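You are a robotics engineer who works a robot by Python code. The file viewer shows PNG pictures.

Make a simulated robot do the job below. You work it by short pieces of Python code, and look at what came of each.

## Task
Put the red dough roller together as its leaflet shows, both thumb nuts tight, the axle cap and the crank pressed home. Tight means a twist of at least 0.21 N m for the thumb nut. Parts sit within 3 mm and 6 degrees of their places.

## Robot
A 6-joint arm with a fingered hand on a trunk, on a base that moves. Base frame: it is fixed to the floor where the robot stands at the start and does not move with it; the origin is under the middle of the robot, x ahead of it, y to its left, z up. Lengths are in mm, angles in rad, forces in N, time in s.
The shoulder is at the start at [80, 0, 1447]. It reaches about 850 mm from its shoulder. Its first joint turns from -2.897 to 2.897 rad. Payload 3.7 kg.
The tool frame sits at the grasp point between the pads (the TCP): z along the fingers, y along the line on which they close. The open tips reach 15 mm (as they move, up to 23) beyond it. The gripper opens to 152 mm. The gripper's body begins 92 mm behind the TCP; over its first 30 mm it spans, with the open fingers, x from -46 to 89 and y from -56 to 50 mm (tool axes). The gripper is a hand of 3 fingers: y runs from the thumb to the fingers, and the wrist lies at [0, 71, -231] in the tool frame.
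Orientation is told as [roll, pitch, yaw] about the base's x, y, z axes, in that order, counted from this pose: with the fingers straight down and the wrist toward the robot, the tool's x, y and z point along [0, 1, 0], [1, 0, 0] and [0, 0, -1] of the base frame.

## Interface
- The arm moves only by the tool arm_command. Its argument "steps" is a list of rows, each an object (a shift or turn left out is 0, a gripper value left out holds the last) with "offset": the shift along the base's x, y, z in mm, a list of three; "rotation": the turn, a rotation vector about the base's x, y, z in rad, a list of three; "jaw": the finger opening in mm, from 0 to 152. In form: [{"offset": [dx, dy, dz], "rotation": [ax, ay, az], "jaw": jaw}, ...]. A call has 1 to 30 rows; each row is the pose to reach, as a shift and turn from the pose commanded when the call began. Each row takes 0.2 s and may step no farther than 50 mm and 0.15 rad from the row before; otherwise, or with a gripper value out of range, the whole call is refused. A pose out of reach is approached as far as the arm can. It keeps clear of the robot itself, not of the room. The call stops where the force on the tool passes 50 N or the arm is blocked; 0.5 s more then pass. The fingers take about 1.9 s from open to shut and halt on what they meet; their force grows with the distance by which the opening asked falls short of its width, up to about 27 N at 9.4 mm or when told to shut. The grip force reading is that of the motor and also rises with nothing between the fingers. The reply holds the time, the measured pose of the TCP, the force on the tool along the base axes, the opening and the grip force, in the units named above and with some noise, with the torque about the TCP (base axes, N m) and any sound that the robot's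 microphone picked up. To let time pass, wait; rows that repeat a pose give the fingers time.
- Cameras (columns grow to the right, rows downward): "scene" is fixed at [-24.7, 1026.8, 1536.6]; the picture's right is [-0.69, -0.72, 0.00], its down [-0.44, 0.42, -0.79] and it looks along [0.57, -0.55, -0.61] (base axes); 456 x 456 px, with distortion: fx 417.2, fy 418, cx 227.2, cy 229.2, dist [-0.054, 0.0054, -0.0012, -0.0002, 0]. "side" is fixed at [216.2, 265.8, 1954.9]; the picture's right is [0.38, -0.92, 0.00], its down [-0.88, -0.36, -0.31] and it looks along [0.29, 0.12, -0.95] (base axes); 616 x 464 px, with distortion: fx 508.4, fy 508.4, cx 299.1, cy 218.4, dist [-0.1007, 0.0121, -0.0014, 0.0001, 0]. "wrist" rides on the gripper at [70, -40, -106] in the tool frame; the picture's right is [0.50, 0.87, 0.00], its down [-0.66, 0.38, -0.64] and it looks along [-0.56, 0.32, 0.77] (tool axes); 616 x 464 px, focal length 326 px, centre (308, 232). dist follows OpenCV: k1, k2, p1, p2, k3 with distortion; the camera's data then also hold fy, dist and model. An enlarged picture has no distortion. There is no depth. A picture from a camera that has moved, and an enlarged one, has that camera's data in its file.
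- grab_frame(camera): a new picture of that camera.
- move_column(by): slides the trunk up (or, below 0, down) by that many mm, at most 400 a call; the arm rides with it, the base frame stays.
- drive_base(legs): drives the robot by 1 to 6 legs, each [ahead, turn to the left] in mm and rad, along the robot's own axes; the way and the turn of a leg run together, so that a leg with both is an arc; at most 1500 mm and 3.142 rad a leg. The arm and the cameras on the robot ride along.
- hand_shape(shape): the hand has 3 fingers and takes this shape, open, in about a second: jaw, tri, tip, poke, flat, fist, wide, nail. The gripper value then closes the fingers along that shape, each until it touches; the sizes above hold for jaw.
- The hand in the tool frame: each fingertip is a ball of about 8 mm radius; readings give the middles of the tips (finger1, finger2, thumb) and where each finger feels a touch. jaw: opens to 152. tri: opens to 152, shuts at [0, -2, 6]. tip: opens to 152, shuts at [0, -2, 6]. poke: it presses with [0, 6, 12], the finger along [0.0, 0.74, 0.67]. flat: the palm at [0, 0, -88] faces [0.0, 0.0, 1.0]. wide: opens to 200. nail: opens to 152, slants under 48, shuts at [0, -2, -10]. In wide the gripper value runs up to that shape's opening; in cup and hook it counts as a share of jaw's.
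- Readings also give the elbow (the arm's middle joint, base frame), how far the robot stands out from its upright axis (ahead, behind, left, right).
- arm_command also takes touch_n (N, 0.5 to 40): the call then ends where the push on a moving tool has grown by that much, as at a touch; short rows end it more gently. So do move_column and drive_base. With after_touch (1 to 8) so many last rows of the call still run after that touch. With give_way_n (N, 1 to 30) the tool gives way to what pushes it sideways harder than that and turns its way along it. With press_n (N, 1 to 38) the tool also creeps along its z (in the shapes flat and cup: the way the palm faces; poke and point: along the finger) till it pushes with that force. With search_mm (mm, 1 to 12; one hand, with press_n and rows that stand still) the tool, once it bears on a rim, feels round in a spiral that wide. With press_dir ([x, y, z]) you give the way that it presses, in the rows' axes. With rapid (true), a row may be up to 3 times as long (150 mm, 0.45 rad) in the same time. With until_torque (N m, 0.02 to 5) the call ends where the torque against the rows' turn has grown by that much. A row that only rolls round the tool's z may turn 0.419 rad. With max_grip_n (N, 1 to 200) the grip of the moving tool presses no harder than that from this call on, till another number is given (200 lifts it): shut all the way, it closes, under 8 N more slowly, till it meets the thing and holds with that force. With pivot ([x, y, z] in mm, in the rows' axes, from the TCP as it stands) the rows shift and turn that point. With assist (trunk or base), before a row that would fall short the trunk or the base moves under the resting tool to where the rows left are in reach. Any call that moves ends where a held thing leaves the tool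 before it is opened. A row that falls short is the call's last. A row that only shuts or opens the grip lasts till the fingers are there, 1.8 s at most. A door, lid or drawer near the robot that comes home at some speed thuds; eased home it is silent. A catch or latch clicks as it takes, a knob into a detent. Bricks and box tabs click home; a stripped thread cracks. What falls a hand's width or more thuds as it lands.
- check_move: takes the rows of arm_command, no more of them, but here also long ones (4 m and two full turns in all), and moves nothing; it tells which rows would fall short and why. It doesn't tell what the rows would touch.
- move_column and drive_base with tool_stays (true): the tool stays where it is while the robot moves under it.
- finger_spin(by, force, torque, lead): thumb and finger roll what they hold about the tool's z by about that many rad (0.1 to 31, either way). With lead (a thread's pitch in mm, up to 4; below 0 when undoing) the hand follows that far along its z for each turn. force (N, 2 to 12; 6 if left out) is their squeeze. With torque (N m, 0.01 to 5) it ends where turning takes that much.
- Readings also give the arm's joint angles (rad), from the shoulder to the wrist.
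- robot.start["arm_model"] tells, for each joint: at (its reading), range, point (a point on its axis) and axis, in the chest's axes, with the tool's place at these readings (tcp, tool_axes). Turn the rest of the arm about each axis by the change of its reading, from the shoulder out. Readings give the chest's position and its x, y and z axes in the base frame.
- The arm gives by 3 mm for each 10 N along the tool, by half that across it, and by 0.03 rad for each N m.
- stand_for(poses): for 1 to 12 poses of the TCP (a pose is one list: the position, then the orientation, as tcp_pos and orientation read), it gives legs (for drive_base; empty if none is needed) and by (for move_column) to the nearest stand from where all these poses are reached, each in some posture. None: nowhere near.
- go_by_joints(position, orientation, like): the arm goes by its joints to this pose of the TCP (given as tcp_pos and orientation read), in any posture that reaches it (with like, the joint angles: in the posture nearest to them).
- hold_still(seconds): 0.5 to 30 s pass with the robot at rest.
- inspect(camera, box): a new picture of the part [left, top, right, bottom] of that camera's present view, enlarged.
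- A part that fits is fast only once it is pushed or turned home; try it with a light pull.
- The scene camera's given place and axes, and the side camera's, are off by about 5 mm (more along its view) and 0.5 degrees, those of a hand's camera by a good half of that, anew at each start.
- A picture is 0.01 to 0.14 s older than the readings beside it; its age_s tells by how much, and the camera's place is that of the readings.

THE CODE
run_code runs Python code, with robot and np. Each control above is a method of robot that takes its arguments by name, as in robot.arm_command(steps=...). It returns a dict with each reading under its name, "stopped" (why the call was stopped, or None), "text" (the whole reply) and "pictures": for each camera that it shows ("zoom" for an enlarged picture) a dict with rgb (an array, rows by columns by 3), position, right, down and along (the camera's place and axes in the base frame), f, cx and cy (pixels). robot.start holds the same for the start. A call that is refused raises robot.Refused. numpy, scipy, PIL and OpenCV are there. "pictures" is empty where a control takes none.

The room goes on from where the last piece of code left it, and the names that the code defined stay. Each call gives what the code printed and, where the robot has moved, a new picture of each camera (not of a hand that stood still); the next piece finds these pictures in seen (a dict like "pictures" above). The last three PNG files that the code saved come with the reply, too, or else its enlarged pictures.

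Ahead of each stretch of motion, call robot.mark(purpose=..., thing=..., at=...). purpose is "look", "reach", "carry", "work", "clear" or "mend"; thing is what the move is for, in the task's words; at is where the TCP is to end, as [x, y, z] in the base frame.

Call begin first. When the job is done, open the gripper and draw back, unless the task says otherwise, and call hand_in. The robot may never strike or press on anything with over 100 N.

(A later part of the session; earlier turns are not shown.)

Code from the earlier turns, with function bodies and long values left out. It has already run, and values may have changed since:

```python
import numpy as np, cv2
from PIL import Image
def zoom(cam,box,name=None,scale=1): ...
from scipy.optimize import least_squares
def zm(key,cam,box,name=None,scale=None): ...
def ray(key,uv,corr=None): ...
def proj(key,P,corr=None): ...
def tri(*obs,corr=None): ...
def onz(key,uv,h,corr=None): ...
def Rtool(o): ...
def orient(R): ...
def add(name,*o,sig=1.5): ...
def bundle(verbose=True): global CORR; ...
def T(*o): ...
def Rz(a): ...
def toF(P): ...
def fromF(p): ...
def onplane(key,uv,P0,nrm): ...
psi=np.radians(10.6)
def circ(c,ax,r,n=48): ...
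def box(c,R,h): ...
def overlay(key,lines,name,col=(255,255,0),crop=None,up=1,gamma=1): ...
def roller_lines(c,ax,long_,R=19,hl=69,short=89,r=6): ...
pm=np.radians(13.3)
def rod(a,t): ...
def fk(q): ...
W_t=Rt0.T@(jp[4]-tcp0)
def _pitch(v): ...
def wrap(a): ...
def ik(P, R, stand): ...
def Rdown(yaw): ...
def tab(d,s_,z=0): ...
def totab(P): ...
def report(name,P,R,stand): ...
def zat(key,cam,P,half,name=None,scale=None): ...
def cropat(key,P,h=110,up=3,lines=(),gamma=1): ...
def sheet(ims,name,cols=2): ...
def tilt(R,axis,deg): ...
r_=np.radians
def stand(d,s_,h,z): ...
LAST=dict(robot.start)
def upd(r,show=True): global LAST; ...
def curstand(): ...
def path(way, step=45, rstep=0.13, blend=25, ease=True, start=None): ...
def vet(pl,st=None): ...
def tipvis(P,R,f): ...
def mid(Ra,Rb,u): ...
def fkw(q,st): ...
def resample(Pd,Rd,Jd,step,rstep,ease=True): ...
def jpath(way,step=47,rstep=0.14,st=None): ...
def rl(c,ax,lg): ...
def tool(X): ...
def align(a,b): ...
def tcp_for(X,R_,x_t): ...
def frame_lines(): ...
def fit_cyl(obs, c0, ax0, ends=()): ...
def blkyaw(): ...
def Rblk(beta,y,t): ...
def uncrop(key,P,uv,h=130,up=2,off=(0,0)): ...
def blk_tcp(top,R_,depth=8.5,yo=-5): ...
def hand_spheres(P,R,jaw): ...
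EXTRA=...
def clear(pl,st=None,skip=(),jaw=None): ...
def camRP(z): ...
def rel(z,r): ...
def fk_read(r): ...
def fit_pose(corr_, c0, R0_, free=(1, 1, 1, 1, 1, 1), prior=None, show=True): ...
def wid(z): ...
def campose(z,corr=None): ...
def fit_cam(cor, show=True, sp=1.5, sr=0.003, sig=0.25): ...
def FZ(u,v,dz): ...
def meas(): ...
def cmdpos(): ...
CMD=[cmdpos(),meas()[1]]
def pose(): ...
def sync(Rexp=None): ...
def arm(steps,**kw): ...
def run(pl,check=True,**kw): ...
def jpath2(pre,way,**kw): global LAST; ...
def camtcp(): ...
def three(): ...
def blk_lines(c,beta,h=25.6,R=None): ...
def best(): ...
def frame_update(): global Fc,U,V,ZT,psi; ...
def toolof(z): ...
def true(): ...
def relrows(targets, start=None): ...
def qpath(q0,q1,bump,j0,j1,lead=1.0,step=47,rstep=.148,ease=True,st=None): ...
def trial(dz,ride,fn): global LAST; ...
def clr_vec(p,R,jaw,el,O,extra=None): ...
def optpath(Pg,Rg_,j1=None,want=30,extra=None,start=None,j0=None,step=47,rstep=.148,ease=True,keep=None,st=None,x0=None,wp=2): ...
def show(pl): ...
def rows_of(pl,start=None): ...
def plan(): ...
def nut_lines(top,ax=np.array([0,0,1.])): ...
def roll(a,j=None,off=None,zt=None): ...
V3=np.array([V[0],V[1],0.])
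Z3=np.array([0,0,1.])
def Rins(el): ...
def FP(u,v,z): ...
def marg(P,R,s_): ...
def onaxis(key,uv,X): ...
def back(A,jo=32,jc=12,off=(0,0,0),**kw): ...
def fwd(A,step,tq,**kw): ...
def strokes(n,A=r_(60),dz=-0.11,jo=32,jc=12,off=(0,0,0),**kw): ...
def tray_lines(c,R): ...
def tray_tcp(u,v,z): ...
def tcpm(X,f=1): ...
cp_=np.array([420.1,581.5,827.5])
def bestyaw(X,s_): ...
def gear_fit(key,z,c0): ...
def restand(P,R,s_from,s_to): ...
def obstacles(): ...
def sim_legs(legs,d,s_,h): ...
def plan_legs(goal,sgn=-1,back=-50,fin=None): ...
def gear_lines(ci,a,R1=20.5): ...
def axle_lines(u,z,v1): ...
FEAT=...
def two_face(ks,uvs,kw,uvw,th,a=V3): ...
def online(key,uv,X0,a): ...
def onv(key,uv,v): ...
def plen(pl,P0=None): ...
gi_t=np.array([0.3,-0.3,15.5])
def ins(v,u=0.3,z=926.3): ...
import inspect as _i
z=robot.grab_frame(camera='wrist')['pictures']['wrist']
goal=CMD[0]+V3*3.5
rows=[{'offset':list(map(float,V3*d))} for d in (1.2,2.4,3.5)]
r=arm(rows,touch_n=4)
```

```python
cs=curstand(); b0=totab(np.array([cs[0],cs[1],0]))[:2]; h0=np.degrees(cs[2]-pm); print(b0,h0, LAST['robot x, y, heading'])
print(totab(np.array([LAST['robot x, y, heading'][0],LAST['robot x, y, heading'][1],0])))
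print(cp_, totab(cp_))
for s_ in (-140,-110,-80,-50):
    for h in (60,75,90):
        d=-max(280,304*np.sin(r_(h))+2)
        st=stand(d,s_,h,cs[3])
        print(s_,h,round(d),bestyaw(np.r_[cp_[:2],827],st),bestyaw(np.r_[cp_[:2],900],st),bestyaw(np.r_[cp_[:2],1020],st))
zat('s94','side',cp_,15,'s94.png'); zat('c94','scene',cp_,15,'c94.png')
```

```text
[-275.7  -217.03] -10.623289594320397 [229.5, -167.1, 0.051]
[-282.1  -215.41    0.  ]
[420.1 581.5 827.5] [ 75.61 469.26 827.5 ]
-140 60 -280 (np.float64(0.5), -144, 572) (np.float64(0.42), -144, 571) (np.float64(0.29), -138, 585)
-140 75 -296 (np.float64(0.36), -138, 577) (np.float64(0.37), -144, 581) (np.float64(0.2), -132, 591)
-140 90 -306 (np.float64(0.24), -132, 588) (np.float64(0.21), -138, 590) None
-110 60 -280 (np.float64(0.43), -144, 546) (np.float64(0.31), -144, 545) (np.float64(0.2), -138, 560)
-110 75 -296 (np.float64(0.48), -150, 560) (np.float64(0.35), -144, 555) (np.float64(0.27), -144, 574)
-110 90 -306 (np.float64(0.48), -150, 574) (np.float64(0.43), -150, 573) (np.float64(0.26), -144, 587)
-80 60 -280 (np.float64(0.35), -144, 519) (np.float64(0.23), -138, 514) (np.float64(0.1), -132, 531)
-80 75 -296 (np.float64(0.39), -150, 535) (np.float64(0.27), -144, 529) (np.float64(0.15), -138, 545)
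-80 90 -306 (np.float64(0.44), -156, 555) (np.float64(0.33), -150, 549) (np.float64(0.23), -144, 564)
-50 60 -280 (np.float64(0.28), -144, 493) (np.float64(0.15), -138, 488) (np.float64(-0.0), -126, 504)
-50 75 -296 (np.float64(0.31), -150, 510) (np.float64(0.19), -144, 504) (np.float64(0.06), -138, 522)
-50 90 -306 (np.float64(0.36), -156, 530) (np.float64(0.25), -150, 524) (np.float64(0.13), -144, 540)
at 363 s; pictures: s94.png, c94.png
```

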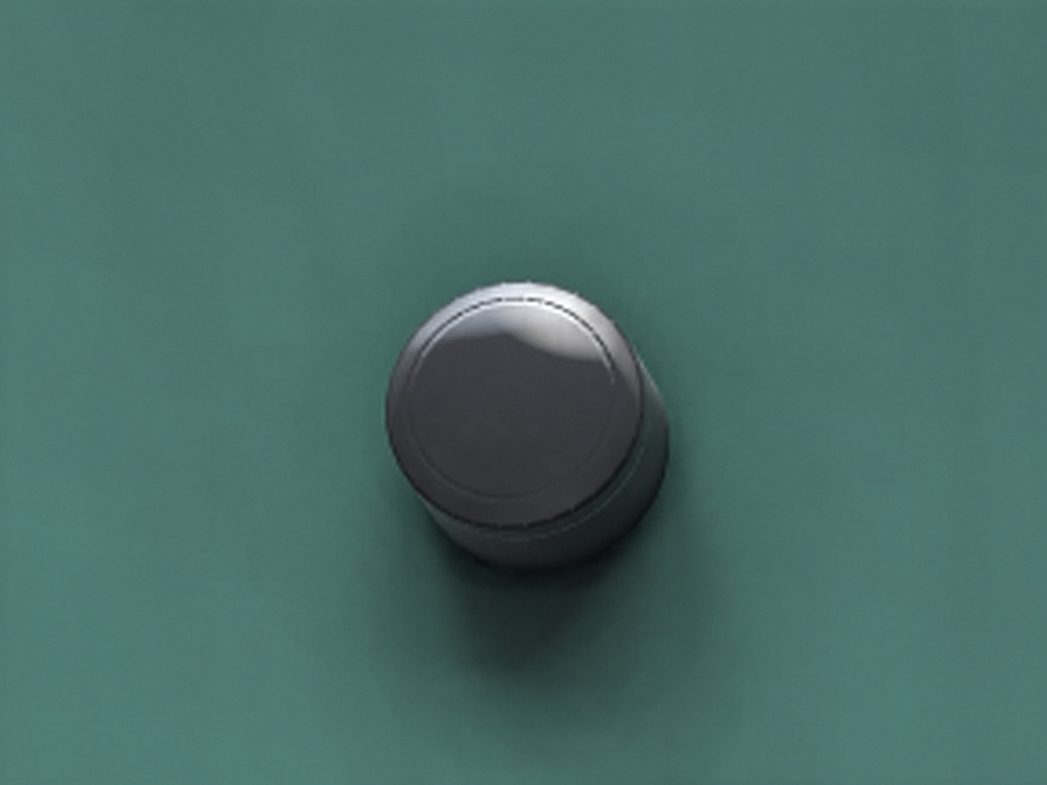

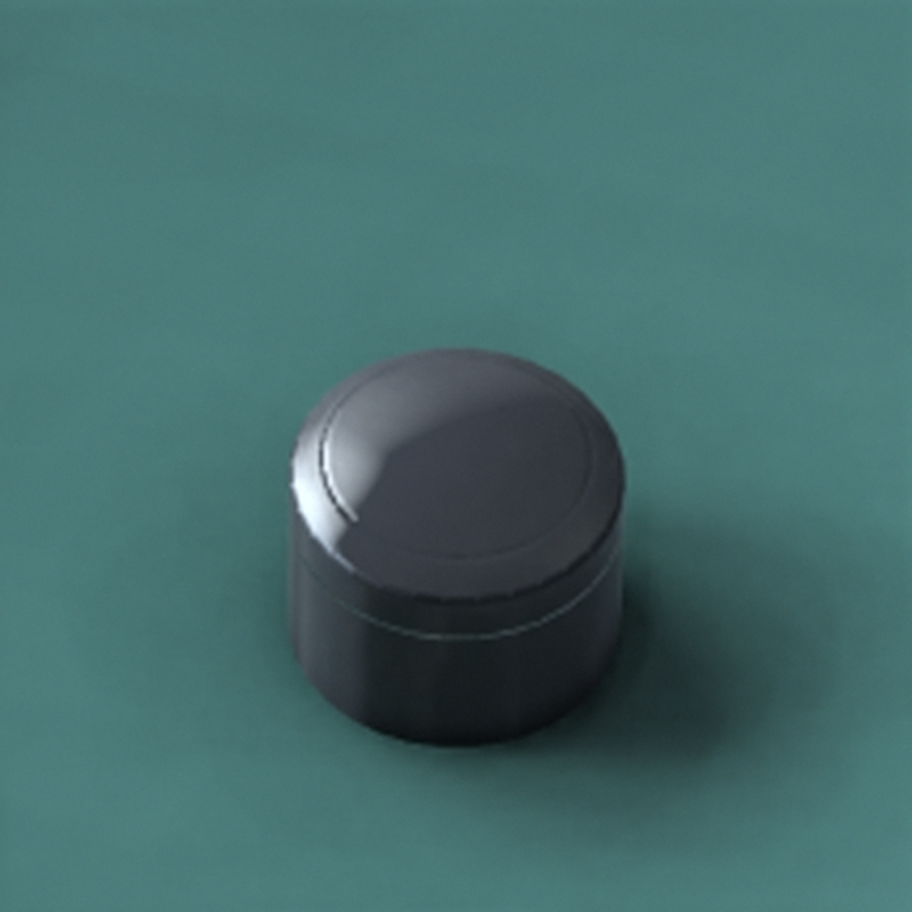

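```python
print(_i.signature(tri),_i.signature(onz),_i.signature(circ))
T=tri(('s94',(512,398)),('c94',(457,456))); print(T)
for k,a,b in (('s94',(386,410),(643,400)),('c94',(291,475),(627,475))):
    print(np.linalg.norm(onz(k,a,826)-onz(k,b,826)))
c=onz('c94',(457,456),828)
L=[circ(np.r_[c[:2],z],Z3,rr) for z,rr in ((811,11),(823,11),(826,11),(828,8.8))]
overlay('c94',L,'o.png')
def dl(x): return [[x[0],r_(65-h0)],[x[1],0]]
bb=totab(np.array([229.5,-167.1,0]))[:2]; h0=-10.4
for goal in ([-281,-135],):
    x=least_squares(lambda x: sim_legs(dl(x),bb[0],bb[1],h0)[-1,:2]-goal,[-50,100]).x
    T=sim_legs(dl(x),bb[0],bb[1],h0); print(dl(x),T[[19,39]],T[:,3].max())
```

```text
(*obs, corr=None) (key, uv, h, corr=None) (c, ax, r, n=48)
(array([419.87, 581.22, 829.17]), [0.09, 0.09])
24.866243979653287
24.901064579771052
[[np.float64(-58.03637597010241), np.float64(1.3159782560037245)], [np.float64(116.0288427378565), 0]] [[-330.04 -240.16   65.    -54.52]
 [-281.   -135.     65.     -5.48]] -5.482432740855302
at 363 s; pictures: o.png
```

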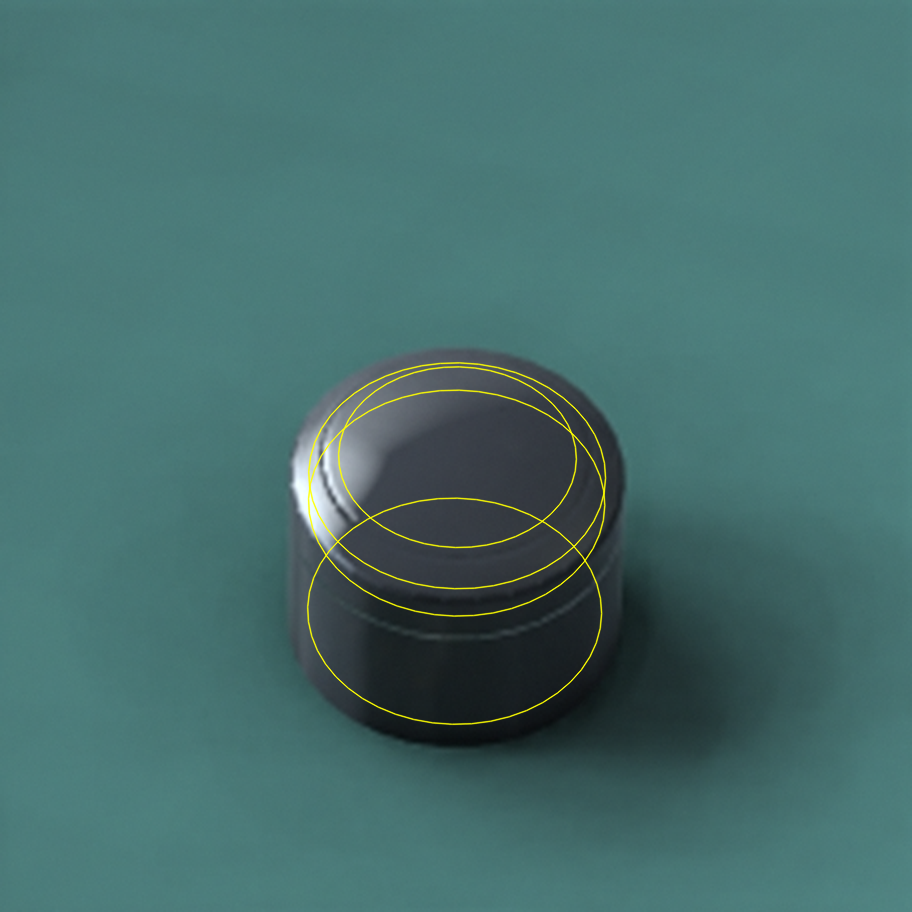

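```python
cp_=np.array([419.9,581.2,829.])
EXTRA['gearUp']=(FP(0.3,-97.3,926.3),Rz(psi),[21,6,21])
legsC=[[-58,float(r_(75.4))],[116,0]]
def stands_along(legs,bb,h0,z):
    T=sim_legs(legs,bb[0],bb[1],h0); out=[]
    for d,s_,h,_ in T: out.append(stand(d+6.4*np.cos(r_(h)),s_+6.4*np.sin(r_(h)),h,z))
    return out
def swing_clear(P,R,legs,jaw,extra=None,st0=None,bb_=None,h_=None):
    st0=st0 or curstand(); O=obstacles(); bestc={}
    o,D=ik(P,R,st0); el0=o[0][2]
    for st in stands_along(legs,bb if bb_ is None else bb_,h0 if h_ is None else h_,st0[3]):
        p,Rr=restand(P,R,st0,st); el,_=restand(el0,R,st0,st)
        C,rad=hand_spheres(p,Rr,jaw); w=p+Rr@W_t
        C=np.r_[C,[el+(w-el)*k for k in (0,.25,.5,.75)]]; rad=np.r_[rad,[60,55,50,45]]
        if extra is not None:
            C=np.r_[C,p+np.array(extra[0])@Rr.T]; rad=np.r_[rad,extra[1]]
        for n,(c,Rb,h) in O.items():
            q=np.abs((C-c)@Rb)-h; d=(np.linalg.norm(np.maximum(q,0),axis=1)+np.minimum(q.max(1),0)-rad)
            if n not in bestc or d.min()<bestc[n][0]: bestc[n]=(round(float(d.min())),int(d.argmin()))
    return {n:v for n,v in bestc.items() if v[0]<50}
stC=stands_along(legsC,bb,h0,cs[3])[-1]
Rc=Rdown(r_(-144))
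report('cap',np.r_[cp_[:2],826],Rc,stC)
_,Rc0=restand(cp_,Rc,stC,cs)
for P in (tab(320,-370,1025),tab(300,-400,1025),tab(340,-340,1025),tab(330,-450,1025)):
    for k in (.6,.8,1):
        R=mid(CMD[1],Rc0,k); m,D,b=marg(P,R,cs)
        if b is None: print('no'); continue
        p2,R2=restand(P,R,cs,stC)
        print(totab(P),k,'m %.2f D %.0f'%(m,D),np.round(b[0],2),totab(p2).round(),swing_clear(P,R,legsC,47))
print(totab(CMD[0]), np.round(ik(*pose(),cs)[0][0][0],2))
print({k:(np.round(totab(v[0])),v[2]) for k,v in obstacles().items()})
```

```text
cap D=562 ('q', array([ 0.04,  1.05,  1.02, -0.43, -1.51, -2.54]), 'm 0.46', 'el', array([-102.,  222.,  962.])) flip m -0.55
[ 320. -370. 1025.] 0.6 m -0.09 D 522 [ 0.29  1.27  1.32  0.32 -2.1  -2.38] [  18.  410. 1025.] {'plateL': (49, 29), 'plateR': (47, 29), 'topplate': (39, 29), 'nutR': (22, 29), 'nutL': (46, 28)}
[ 320. -370. 1025.] 0.8 m -0.14 D 510 [ 0.14  1.29  1.39 -0.1  -2.14 -2.58] [  18.  410. 1025.] {'topplate': (43, 29), 'nutR': (27, 29)}
[ 320. -370. 1025.] 1 m -0.07 D 505 [-0.01  1.27  1.42 -0.53 -2.08 -2.8 ] [  18.  410. 1025.] {'nutR': (33, 19)}
[ 300. -400. 1025.] 0.6 m -0.12 D 519 [ 0.36  1.26  1.34  0.37 -2.12 -2.42] [  42.  383. 1025.] {'plateR': (48, 29), 'topplate': (39, 29), 'nutR': (22, 29)}
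[ 300. -400. 1025.] 0.8 m -0.17 D 503 [ 0.22  1.27  1.44 -0.05 -2.17 -2.62] [  42.  383. 1025.] {'topplate': (43, 29), 'nutR': (27, 29)}
[ 300. -400. 1025.] 1 m -0.10 D 493 [ 0.06  1.25  1.5  -0.49 -2.11 -2.85] [  42.  383. 1025.] {'nutR': (33, 19)}
[ 340. -340. 1025.] 0.6 m -0.06 D 527 [ 0.22  1.28  1.28  0.28 -2.07 -2.35] [  -6.  437. 1025.] {'plateL': (47, 29), 'plateR': (47, 29), 'topplate': (39, 29), 'nutR': (27, 29), 'nutL': (37, 29)}
[ 340. -340. 1025.] 0.8 m -0.10 D 520 [ 0.07  1.31  1.33 -0.14 -2.1  -2.54] [  -6.  437. 1025.] {'topplate': (43, 29), 'nutR': (31, 9), 'nutL': (43, 29)}
[ 340. -340. 1025.] 1 m -0.03 D 520 [-0.08  1.3   1.33 -0.55 -2.04 -2.73] [  -6.  437. 1025.] {'nutR': (33, 19), 'nutL': (49, 29)}
[ 330. -450. 1025.] 0.6 m 0.11 D 570 [ 0.41  1.4   0.95  0.35 -1.9  -2.54] [  98.  400. 1025.] {'plateL': (47, 29), 'plateR': (48, 29), 'topplate': (39, 29), 'nutR': (28, 9), 'nutL': (27, 28)}
[ 330. -450. 1025.] 0.8 m 0.04 D 549 [ 0.28  1.37  1.13 -0.01 -1.96 -2.65] [  98.  400. 1025.] {'topplate': (43, 29), 'nutR': (30, 9), 'nutL': (31, 29)}
[ 330. -450. 1025.] 1 m 0.07 D 533 [ 0.14  1.33  1.24 -0.4  -1.94 -2.81] [  98.  400. 1025.] {'nutR': (33, 9), 'nutL': (36, 29)}
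[ 351.98 -204.49  925.26] [ 0.21  0.79  1.21  1.13 -1.5  -2.17]
{'table': (array([283., 732., 790.]), [283, 1000, 21]), 'plateL': (array([360., -19., 885.]), [41, 6, 67]), 'plateR': (array([ 353., -180.,  885.]), [41, 6, 67]), 'leaflet': (array([420., 330., 938.]), [3, 213, 152]), 'leaflet2': (array([420., 950., 938.]), [3, 213, 152]), 'handle': (array([141., 613., 859.]), [12, 12, 46]), 'dark': (array([ 357., -100.,  887.]), [16, 69, 18]), 'light': (array([356., -99., 925.]), [16, 69, 18]), 'wall': (array([ 640.,  300., 1200.]), [100, 1500, 600]), 'overleaf': (array([ 530.,  700., 1350.]), [40, 580, 290]), 'topplate': (array([356., -99., 956.]), [28, 93, 4]), 'nutR': (array([ 333., -180.,  968.]), [14, 14, 8.5]), 'hub': (array([142., 677., 830.]), [11, 11, 19]), 'carm': (array([141., 645., 846.]), [9, 32, 4]), 'mill': (array([ 150., 1000.,  850.]), [130, 190, 45]), 'nutL': (array([380., -19., 969.]), [14, 14, 8.5]), 'ribs': (array([183., 368., 822.]), [50, 45, 11]), 'ribs2': (array([290., 367., 821.]), [35, 70, 11]), 'cap': (array([ 76., 469., 820.]), [12, 12, 8]), 'tray': (array([286., -97., 905.]), [45, 74, 8]), 'axLo': (array([ 351., -212.,  887.]), [6, 26, 6]), 'axUp': (array([ 352., -200.,  926.]), [6, 14, 6]), 'base': (array([356., -99., 813.]), [72, 114, 7]), 'gearLo': (array([ 352., -197.,  887.]), [20.5, 6, 20.5]), 'gearUp': (array([ 352., -197.,  926.]), [21, 6, 21])}
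at 363 s; pictures: none, as the robot has not moved
```

```python
print(totab(restand(np.r_[cp_[:2],1022],Rc,stC,cs)[0]))
Pp=tab(360,-445,1024); Rp=mid(CMD[1],Rc0,.85)
print(marg(Pp,Rp,cs)[:2], swing_clear(Pp,Rp,legsC,47))
P1=CMD[0]-V3*24
pl0=[(CMD[0]-V3*0.5,CMD[1],47.),(CMD[0]-V3*8,CMD[1],47.),(P1,CMD[1],47.)]
pl1=optpath(Pp,Rp,start=(P1,CMD[1]),j0=47,want=26,wp=3,ease=False)
pl=pl0+pl1; show(pl); print(len(pl),plen(pl))
print(np.array([toF(p) for p,_,_ in pl]).round().T)
print(robot.check_move(steps=rows_of(pl))['text'])
```

```text
[ 391.6  -411.04 1022.  ]
(np.float64(0.1694493703580766), np.float64(568.5242591568077)) {'topplate': (44, 29), 'nutR': (30, 9), 'nutL': (27, 29)}
rows 13 Dmax 569 joint margin 0.10 max dq 0.16 lowest elbow [  50. -335.  888.]
clear {'plateR': (3, 0, 9), 'dark': (23, 0, 29), 'light': (23, 0, 29), 'topplate': (-3, 0, 19), 'nutR': (0, 0, 19), 'tray': (16, 0, 9), 'axLo': (16, 2, 28), 'axUp': (15, 0, 9), 'gearLo': (-2, 0, 29), 'gearUp': (-3, 0, 29)}
[[ 352.  352.  351.  349.  346.  347.  349.  352.  354.  355.  356.  359.  360.]
 [-205. -212. -228. -267. -300. -318. -331. -343. -359. -384. -411. -430. -445.]
 [ 925.  925.  925.  947.  963.  970.  974.  979.  987.  999. 1009. 1016. 1024.]]
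13 263.7518298376052
[[   1.    1.    1.    0.   -1.    0.    3.    7.   10.   11.   14.   17.   19.]
 [-106. -113. -129. -168. -201. -219. -232. -243. -259. -284. -311. -330. -345.]
 [ 925.  925.  925.  947.  963.  970.  974.  979.  987.  999. 1009. 1016. 1024.]]
every row is in reach
fingertips at the last pose, as now bent (base frame): [[886.0, -250.0, 1019.0], [911.0, -218.0, 1026.0], [928.0, -257.0, 1016.0]]
at 363 s; pictures: scene, wrist, side
```

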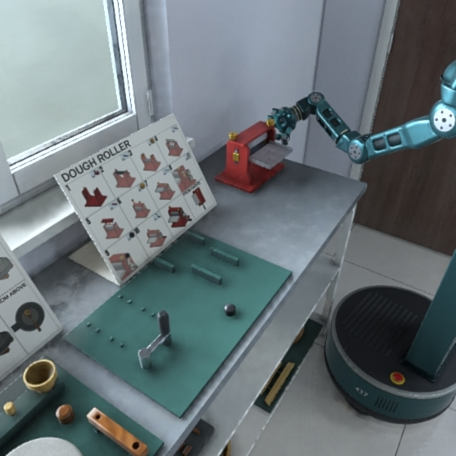

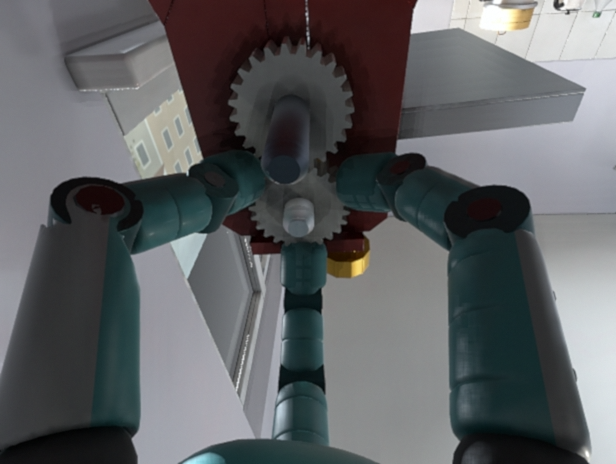

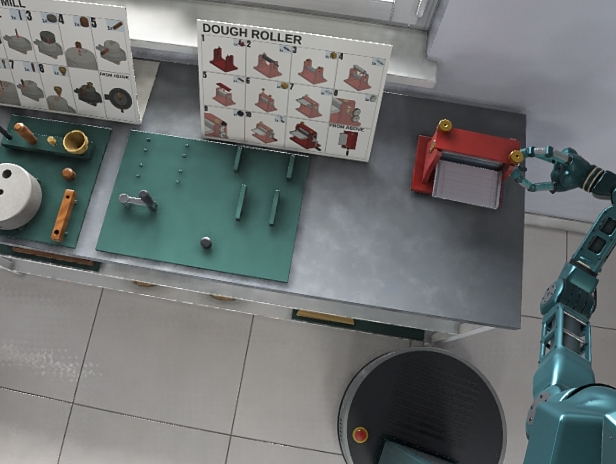

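```python
P1=CMD[0]-V3*30
robot.mark(purpose='clear',thing='upper gear',at=[float(a) for a in P1])
r=arm([{'jaw':47.0},{'offset':list(map(float,-V3*8))},{'offset':list(map(float,-V3*30))}])
zm('w95','wrist',[190,0,410,250],'w95.png')
zat('s95','side',FP(0.3,-105,926.3),22,'s95.png')
```

```text
t 364.8 tcp [848.0, -39.8, 926.9] o [-1.571, -0.592, -2.956] F [0.2, -0.9, -0.1] T [0.01, 0.05, -0.02] w 47.5 gf 0.0 
  tips [[25.7, 15.4, 5.9], [-27.3, 14.8, 5.6], [0.1, -31.0, 6.7]] q [0.264, 0.834, 0.0, 1.134, 1.154, -1.534, -2.224] chest z 1101.8 
  stopped: None {"joints allow a turn about the tool's z of": [1.047, -0.698]}
  cmd [849.63 -39.92 925.47] meas-cmd [-1.63  0.12  1.43]
at 365 s; pictures: scene, wrist, side, w95.png, s95.png
```

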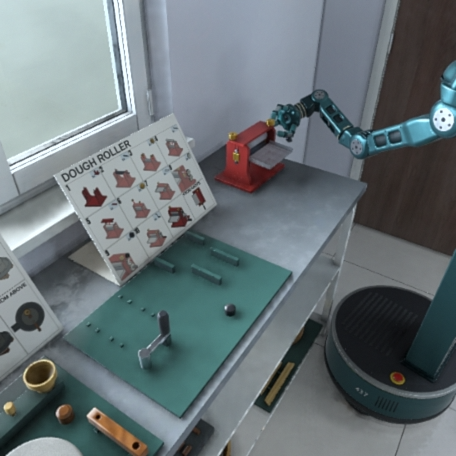

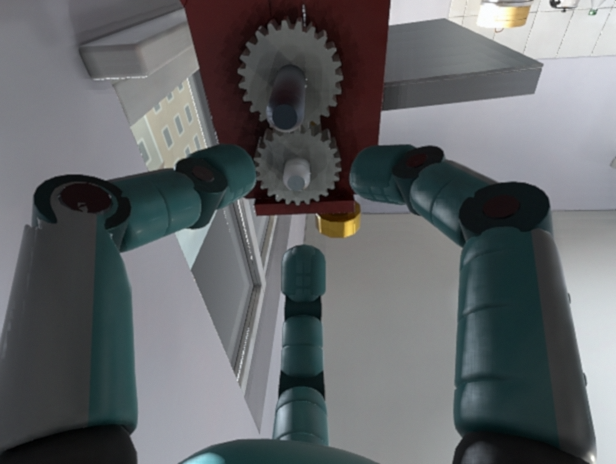

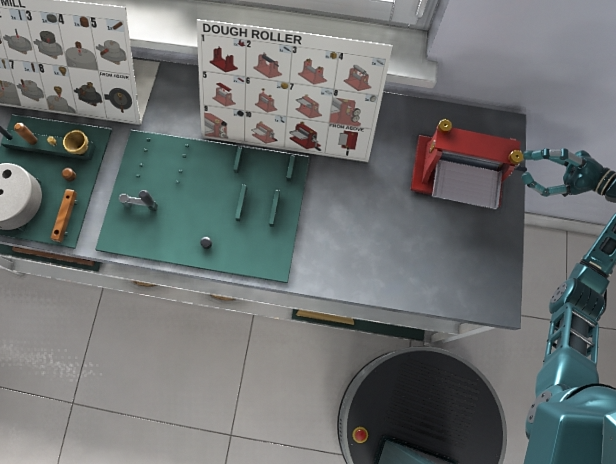

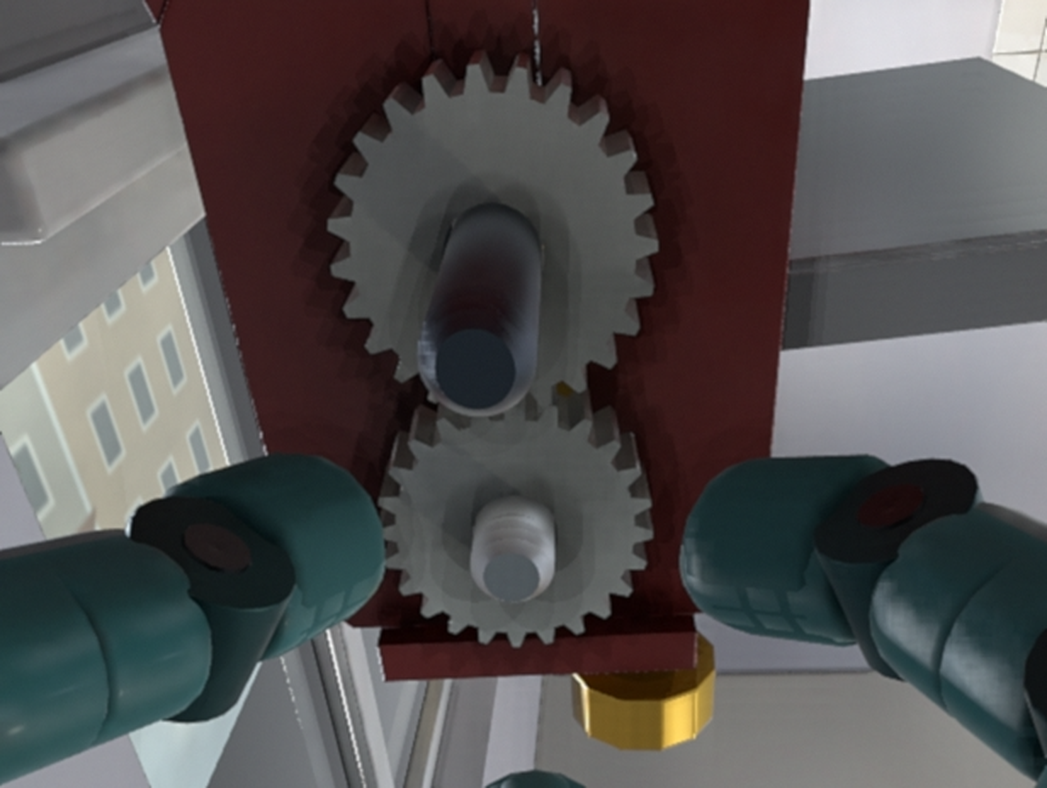

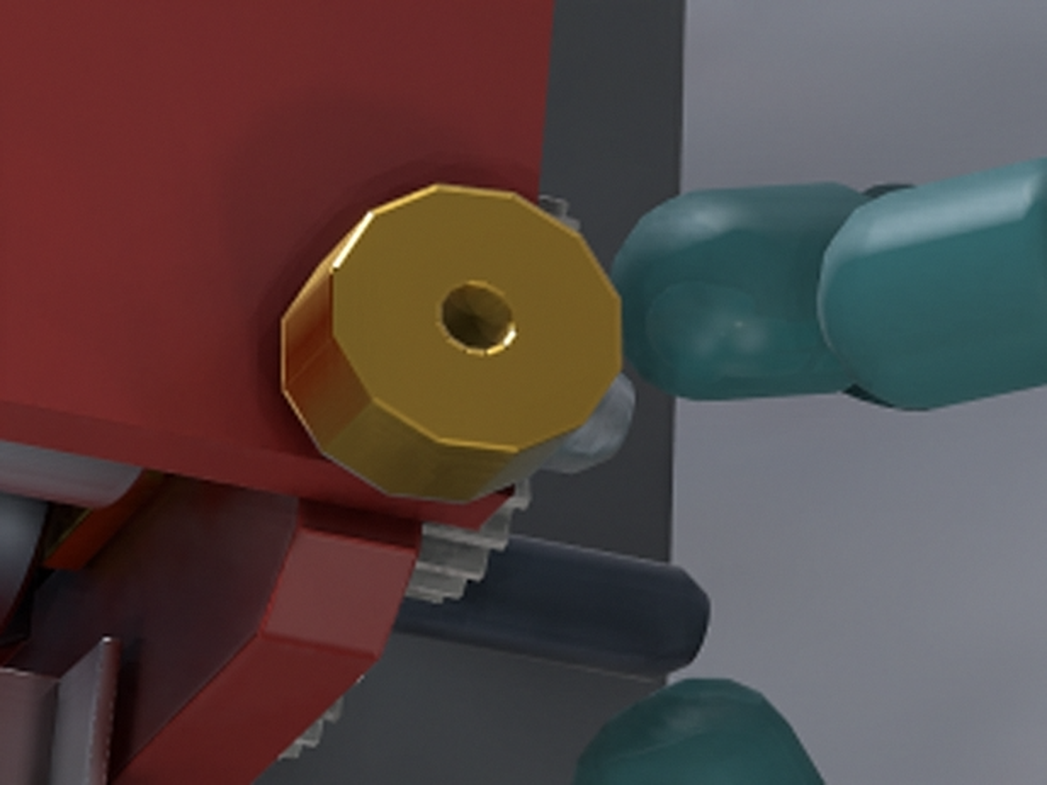

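```python
L=[circ(FP(0.3,-103.3,z),V3,21) for z in (887.3,926.3)]+[circ(FP(0.3,-115.3,926.3),V3,3.7),circ(FP(0.3,-113,926.3),V3,6),circ(FP(0.3,-137,887.3),V3,6)]
overlay('s95',L,'o.png',gamma=.7)
print(FEAT)
fit_cam([('w95',(475,368),FP(0.3,-139.3,887.3)),('w95',(384,680),FP(28,-93,960)),('w95',(696,667),FP(-28,-93,960)),('w95',(382,645),FP(28,-93,952)),('w95',(696,632),FP(-28,-93,952))])
overlay('w95',L,'o2.png',gamma=.7)
```

```text
{'slotF': array([846.8 ,   7.98, 881.3 ]), 'slotN': array([834.22,   5.59, 881.3 ]), 'plFb': array([868.16,   6.45, 952.  ]), 'plFt': array([868.16,   6.45, 959.8 ]), 'plNt': array([813.68,  -3.69, 959.7 ]), 'axLoE': array([850.21, -44.2 , 887.3 ]), 'gLoC': array([843.48,  -8.83, 887.  ])}
cam corr [-0.84 -0.84  0.16] [-1.    2.33 -2.29] res [0.42 0.24 0.16 0.75 0.28]
at 365 s; pictures: o.png, o2.png
```

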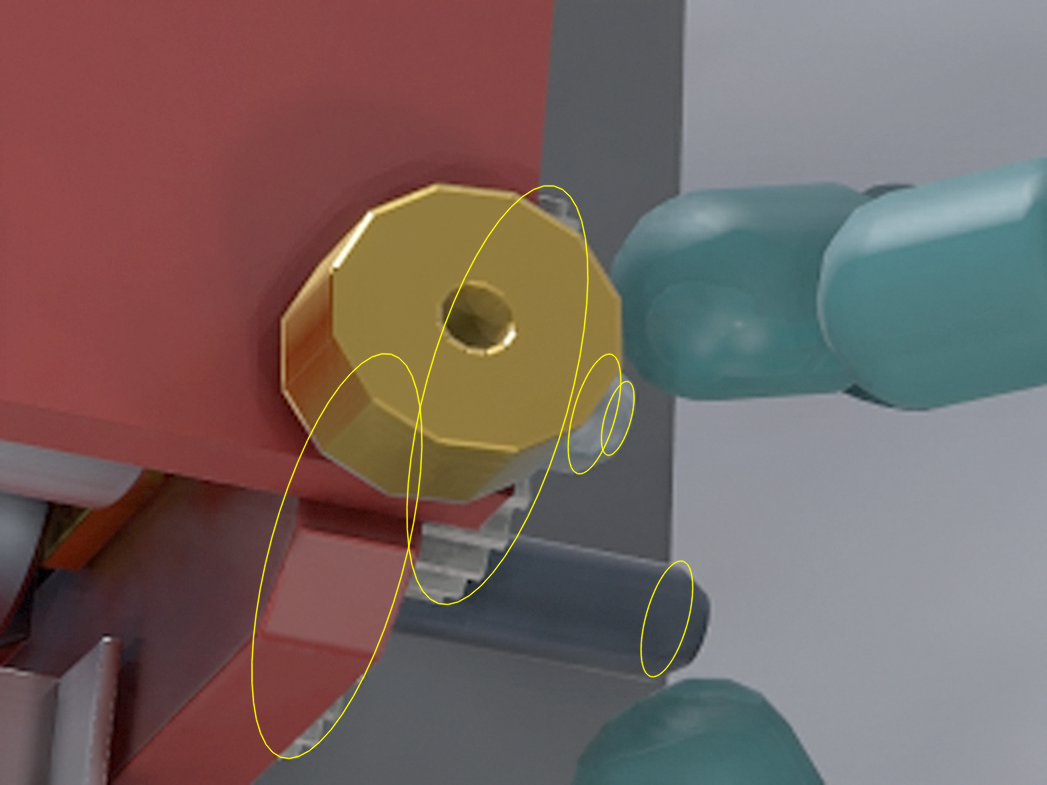

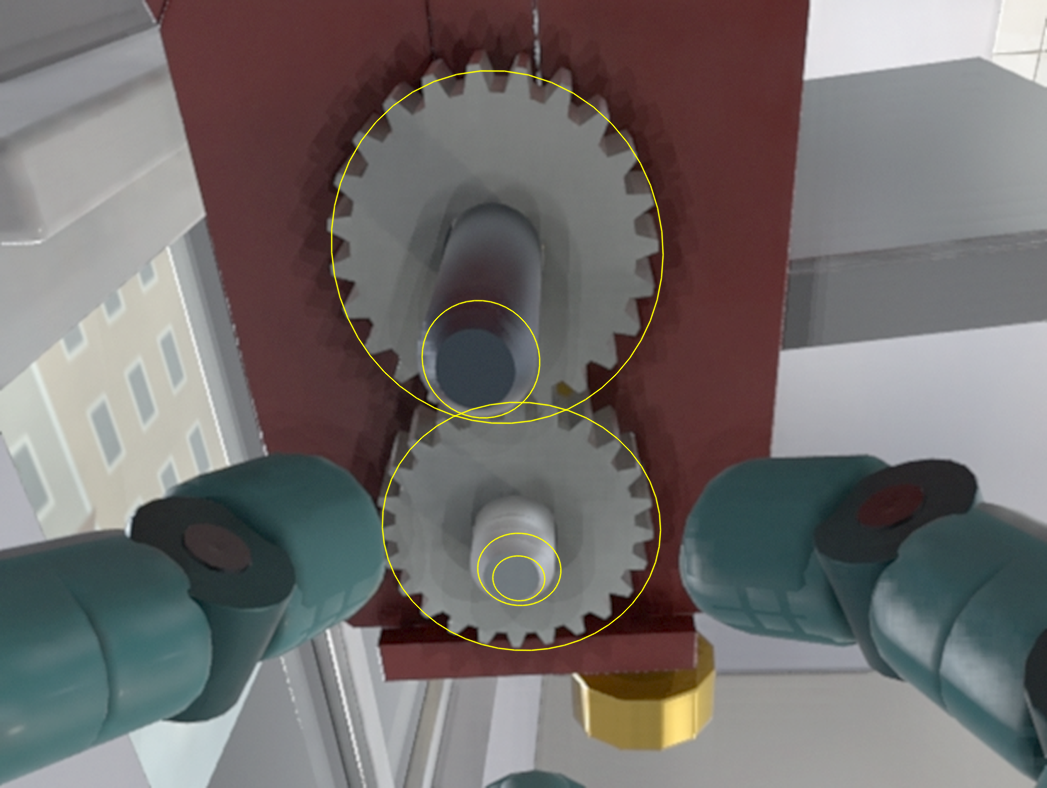

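```python
print(onv('w95',(511,577),-115.3), onv('w95',(475,368),-139.3))
Pp=tab(360,-445,1026)
robot.mark(purpose='reach',thing='axle cap',at=[float(cp_[0]),float(cp_[1]),826.])
pl=optpath(Pp,Rp,want=26,wp=3); show(pl)
r=run(pl)
print(swing_clear(CMD[0],CMD[1],legsC,47))
```

```text
[   1.32 -115.3   926.05] [   0.7  -139.3   887.15]
rows 11 Dmax 570 joint margin 0.17 max dq 0.16 lowest elbow [  55. -360.  908.]
clear {'nutR': (29, 0, 19), 'axLo': (19, 0, 28), 'axUp': (22, 0, 9), 'gearLo': (24, 0, 9), 'gearUp': (23, 0, 19)}
[[ 352.  353.  357.  362.  369.  374.  375.  371.  367.  363.  360.]
 [-251. -282. -305. -320. -333. -346. -365. -393. -418. -437. -445.]
 [ 934.  948.  956.  961.  964.  971.  982.  996. 1008. 1020. 1026.]]
t 367.5 tcp [907.2, -240.9, 1027.5] o [-0.179, -0.151, 2.503] F [1.3, 0.0, -0.5] T [-0.02, 0.0, -0.03] w 45.2 gf 0.0 
  tips [[27.4, 17.0, 6.3], [-28.3, 16.4, 5.8], [0.0, -32.3, 6.0]] q [0.211, 1.452, 0.0, 0.937, -0.122, -1.829, -2.655] chest z 1101.8 
  stopped: None {"joints allow a turn about the tool's z of": [0.698, -0.349]}
  cmd [ 907.59 -242.91 1026.23] meas-cmd [-0.39  2.01  1.27]
{'topplate': (46, 29), 'nutR': (33, 9), 'nutL': (29, 29)}
at 368 s; pictures: scene, wrist, side
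```

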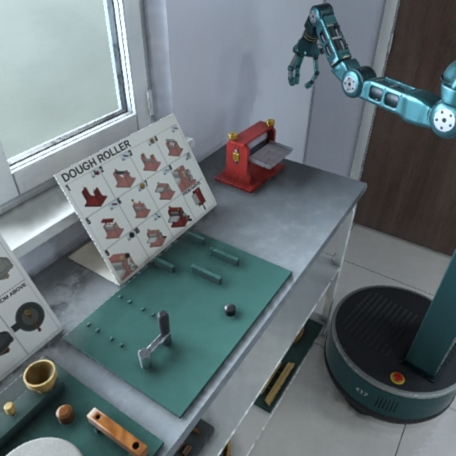

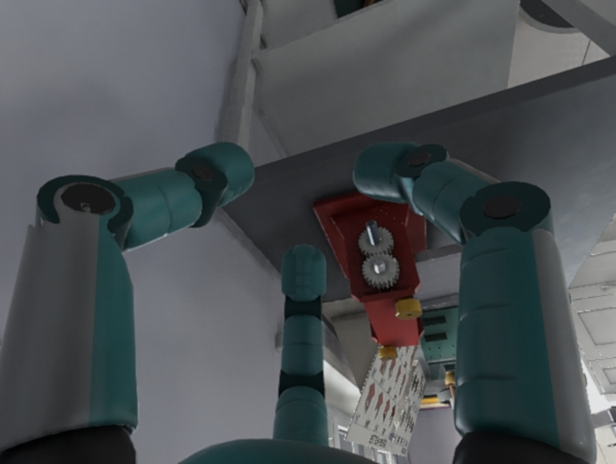

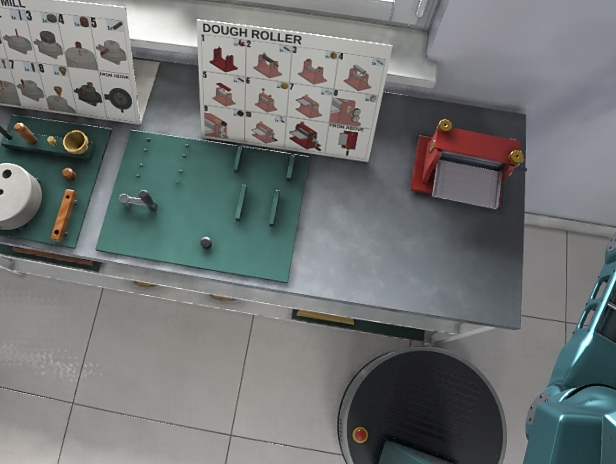

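```python
r=upd(robot.drive_base(legs=legsC)); sync(None)
def basenow():
    x,y,h=LAST['robot x, y, heading']; return totab(np.array([x,y,0]))[:2], np.degrees(h-pm)
print(basenow(), totab(CMD[0]))
cs=curstand(); print(bestyaw(np.r_[cp_[:2],827],cs),bestyaw(np.r_[cp_[:2],880],cs))
```

```text
t 372.6 tcp [467.8, 540.0, 1027.8] o [-0.178, -0.155, -2.485] F [0.3, -1.1, 0.4] T [0.03, -0.02, -0.01] w 45.2 gf 0.0 
  tips [[27.4, 17.0, 6.3], [-28.3, 16.4, 5.8], [0.0, -32.3, 6.0]] q [0.209, 1.454, 0.0, 0.93, -0.126, -1.829, -2.648] chest z 1101.4 
  stopped: None {}
(array([-272.58, -138.64]), np.float64(63.82011922460881)) [ 112.22  418.67 1027.42]
(np.float64(0.49), -144, 568) (np.float64(0.43), -144, 567)
at 373 s; pictures: scene, wrist, side
```

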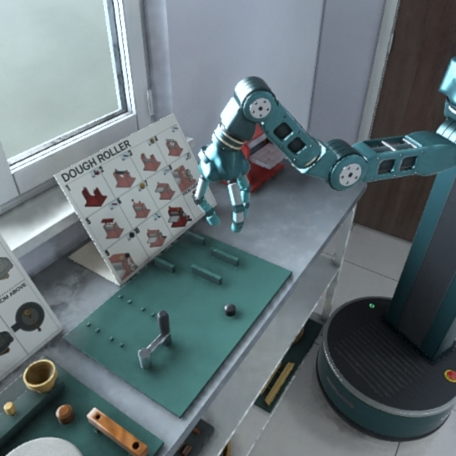

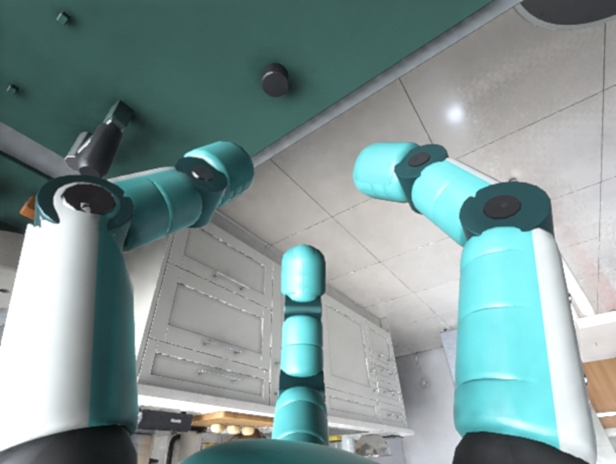

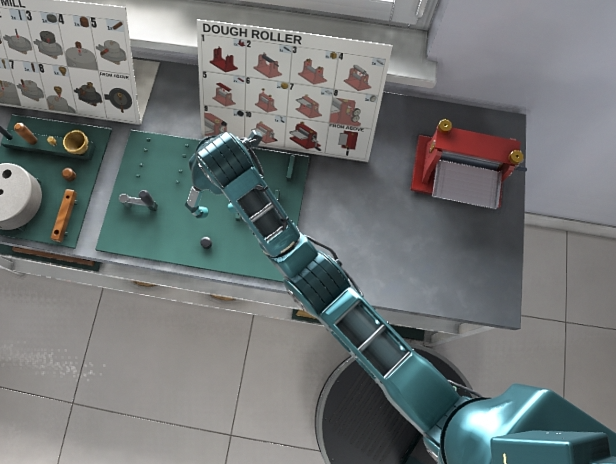

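```python
Rc=Rdown(r_(-144))
robot.mark(purpose='reach',thing='axle cap',at=[float(cp_[0]),float(cp_[1]),826.])
pl=path([(np.r_[cp_[:2],900],Rc),(np.r_[cp_[:2],853],Rc)]); show(pl)
r=run(pl); three()
zat('w96','wrist',cp_,90,'w96.png'); zat('c96','scene',cp_+[0,0,12],22,'c96.png')
```

```text
rows 6 Dmax 569 joint margin 0.20 max dq 0.08 lowest elbow [-98. 223. 984.]
clear {'table': (27, 5, 9), 'cap': (16, 5, 19)}
[[ 107.   97.   88.   79.   75.   75.]
 [ 425.  439.  452.  465.  469.  469.]
 [1010.  977.  943.  908.  872.  853.]]
t 374.3 tcp [421.0, 579.1, 849.5] o [0.0, -0.004, -2.513] F [0.4, 0.4, 0.4] T [0.01, -0.02, 0.04] w 45.2 gf 0.0 
  tips [[27.4, 17.0, 6.3], [-28.3, 16.4, 5.8], [0.0, -32.3, 6.0]] q [0.009, 1.107, 0.0, 0.995, -0.431, -1.539, -2.539] chest z 1100.8 
  stopped: None {"joints allow a turn about the tool's z of": [0.698, -0.349]}
  cmd [419.96 581.25 853.03] meas-cmd [ 1.04 -2.15 -3.53]
  cmd [419.96 581.25 853.03] meas-cmd [ 1.04 -2.15 -3.53] cam-cmd [ 0.66 -2.22 -2.59] fk-cmd [-0.2  -1.49 -1.71]
at 374 s; pictures: scene, wrist, side, w96.png, c96.png
```

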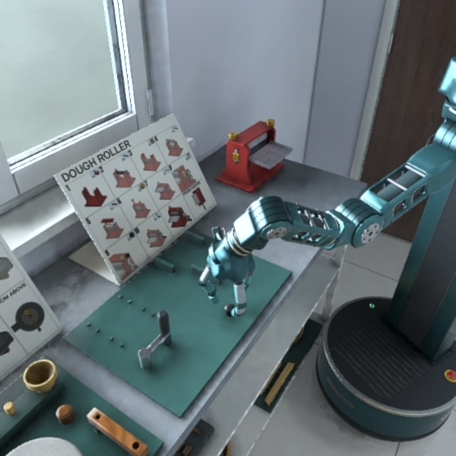

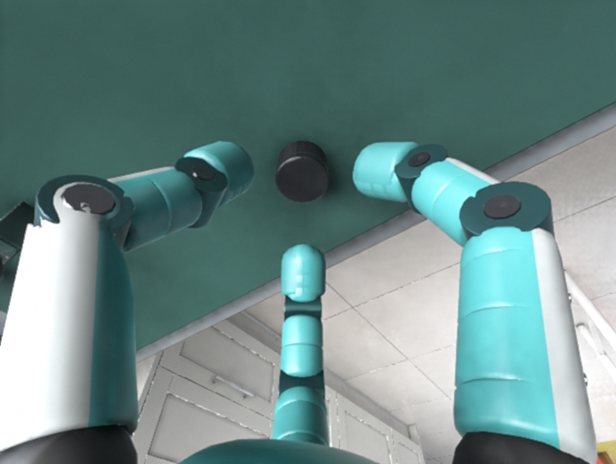

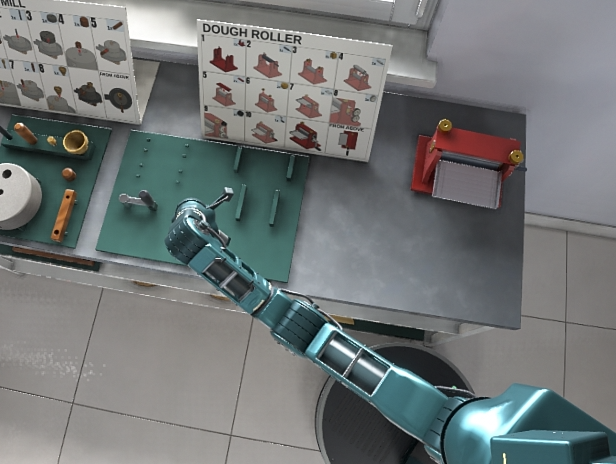

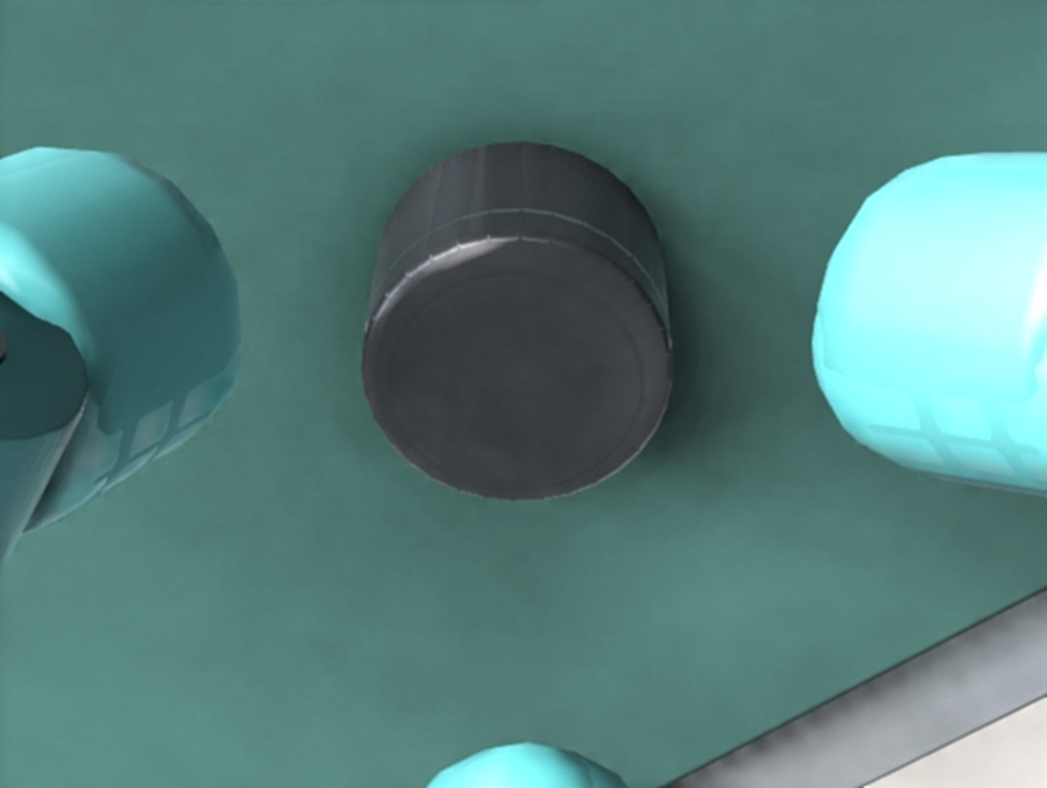

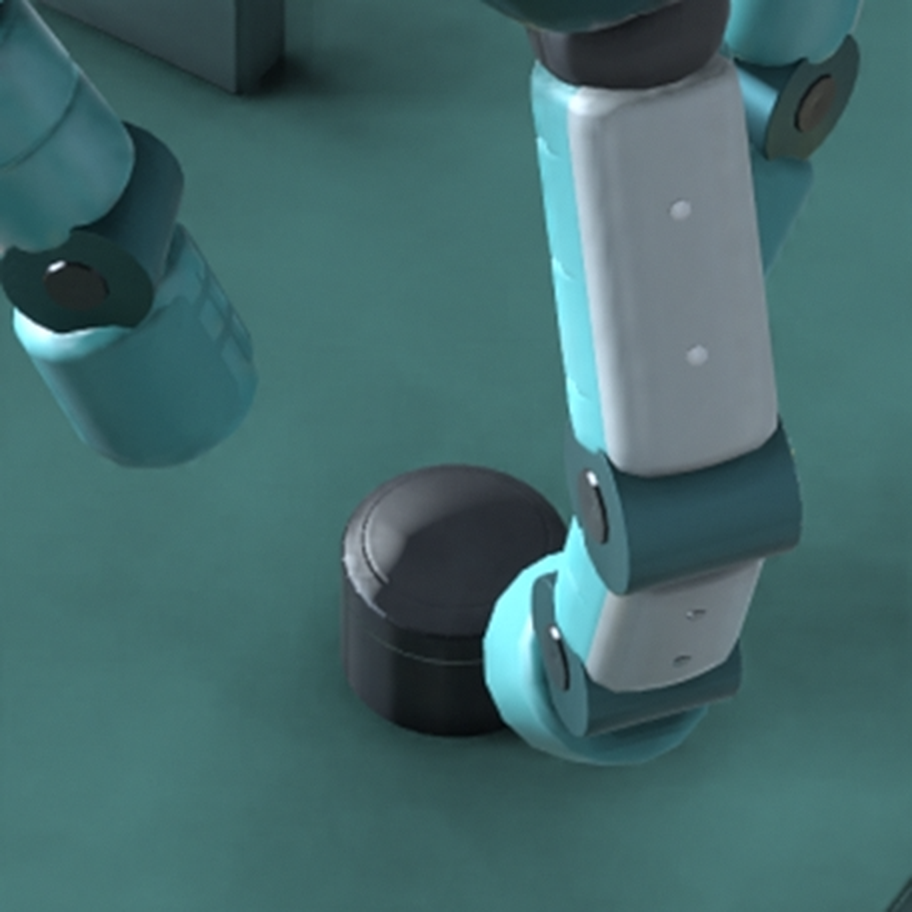

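```python
def fit_circ(key,pts,ax,rr,x0):
    def res(x):
        out=[]
        for uv in pts:
            p,d=ray(key,uv); t=((x-p)@ax)/(d@ax); out.append(np.linalg.norm(p+d*t-x)-rr)
        return out
    s=least_squares(res,x0); return s.x,np.round(s.fun,2)
c,e=fit_circ('w96',[(362,365),(672,370),(516,236),(518,500),(409,273),(620,268),(400,455),(630,457)],Z3,12.45,cp_)
print(c,e, 'rel cam tcp',c-camtcp())
for z in (826,827,828): print(onz('w96',(517,375),z))
L=[circ(c-Z3*h,Z3,12.45) for h in (0,4,16)]
overlay('w96',L,'o.png')
```

```text
[420.41 581.73 826.21] [ 0.07  0.12 -0.13 -0.09 -0.12  0.15  0.15 -0.16] rel cam tcp [ -0.21   2.7  -24.23]
[420.26 581.78 826.  ]
[420.8  581.51 827.  ]
[421.35 581.25 828.  ]
at 374 s; pictures: o.png
```

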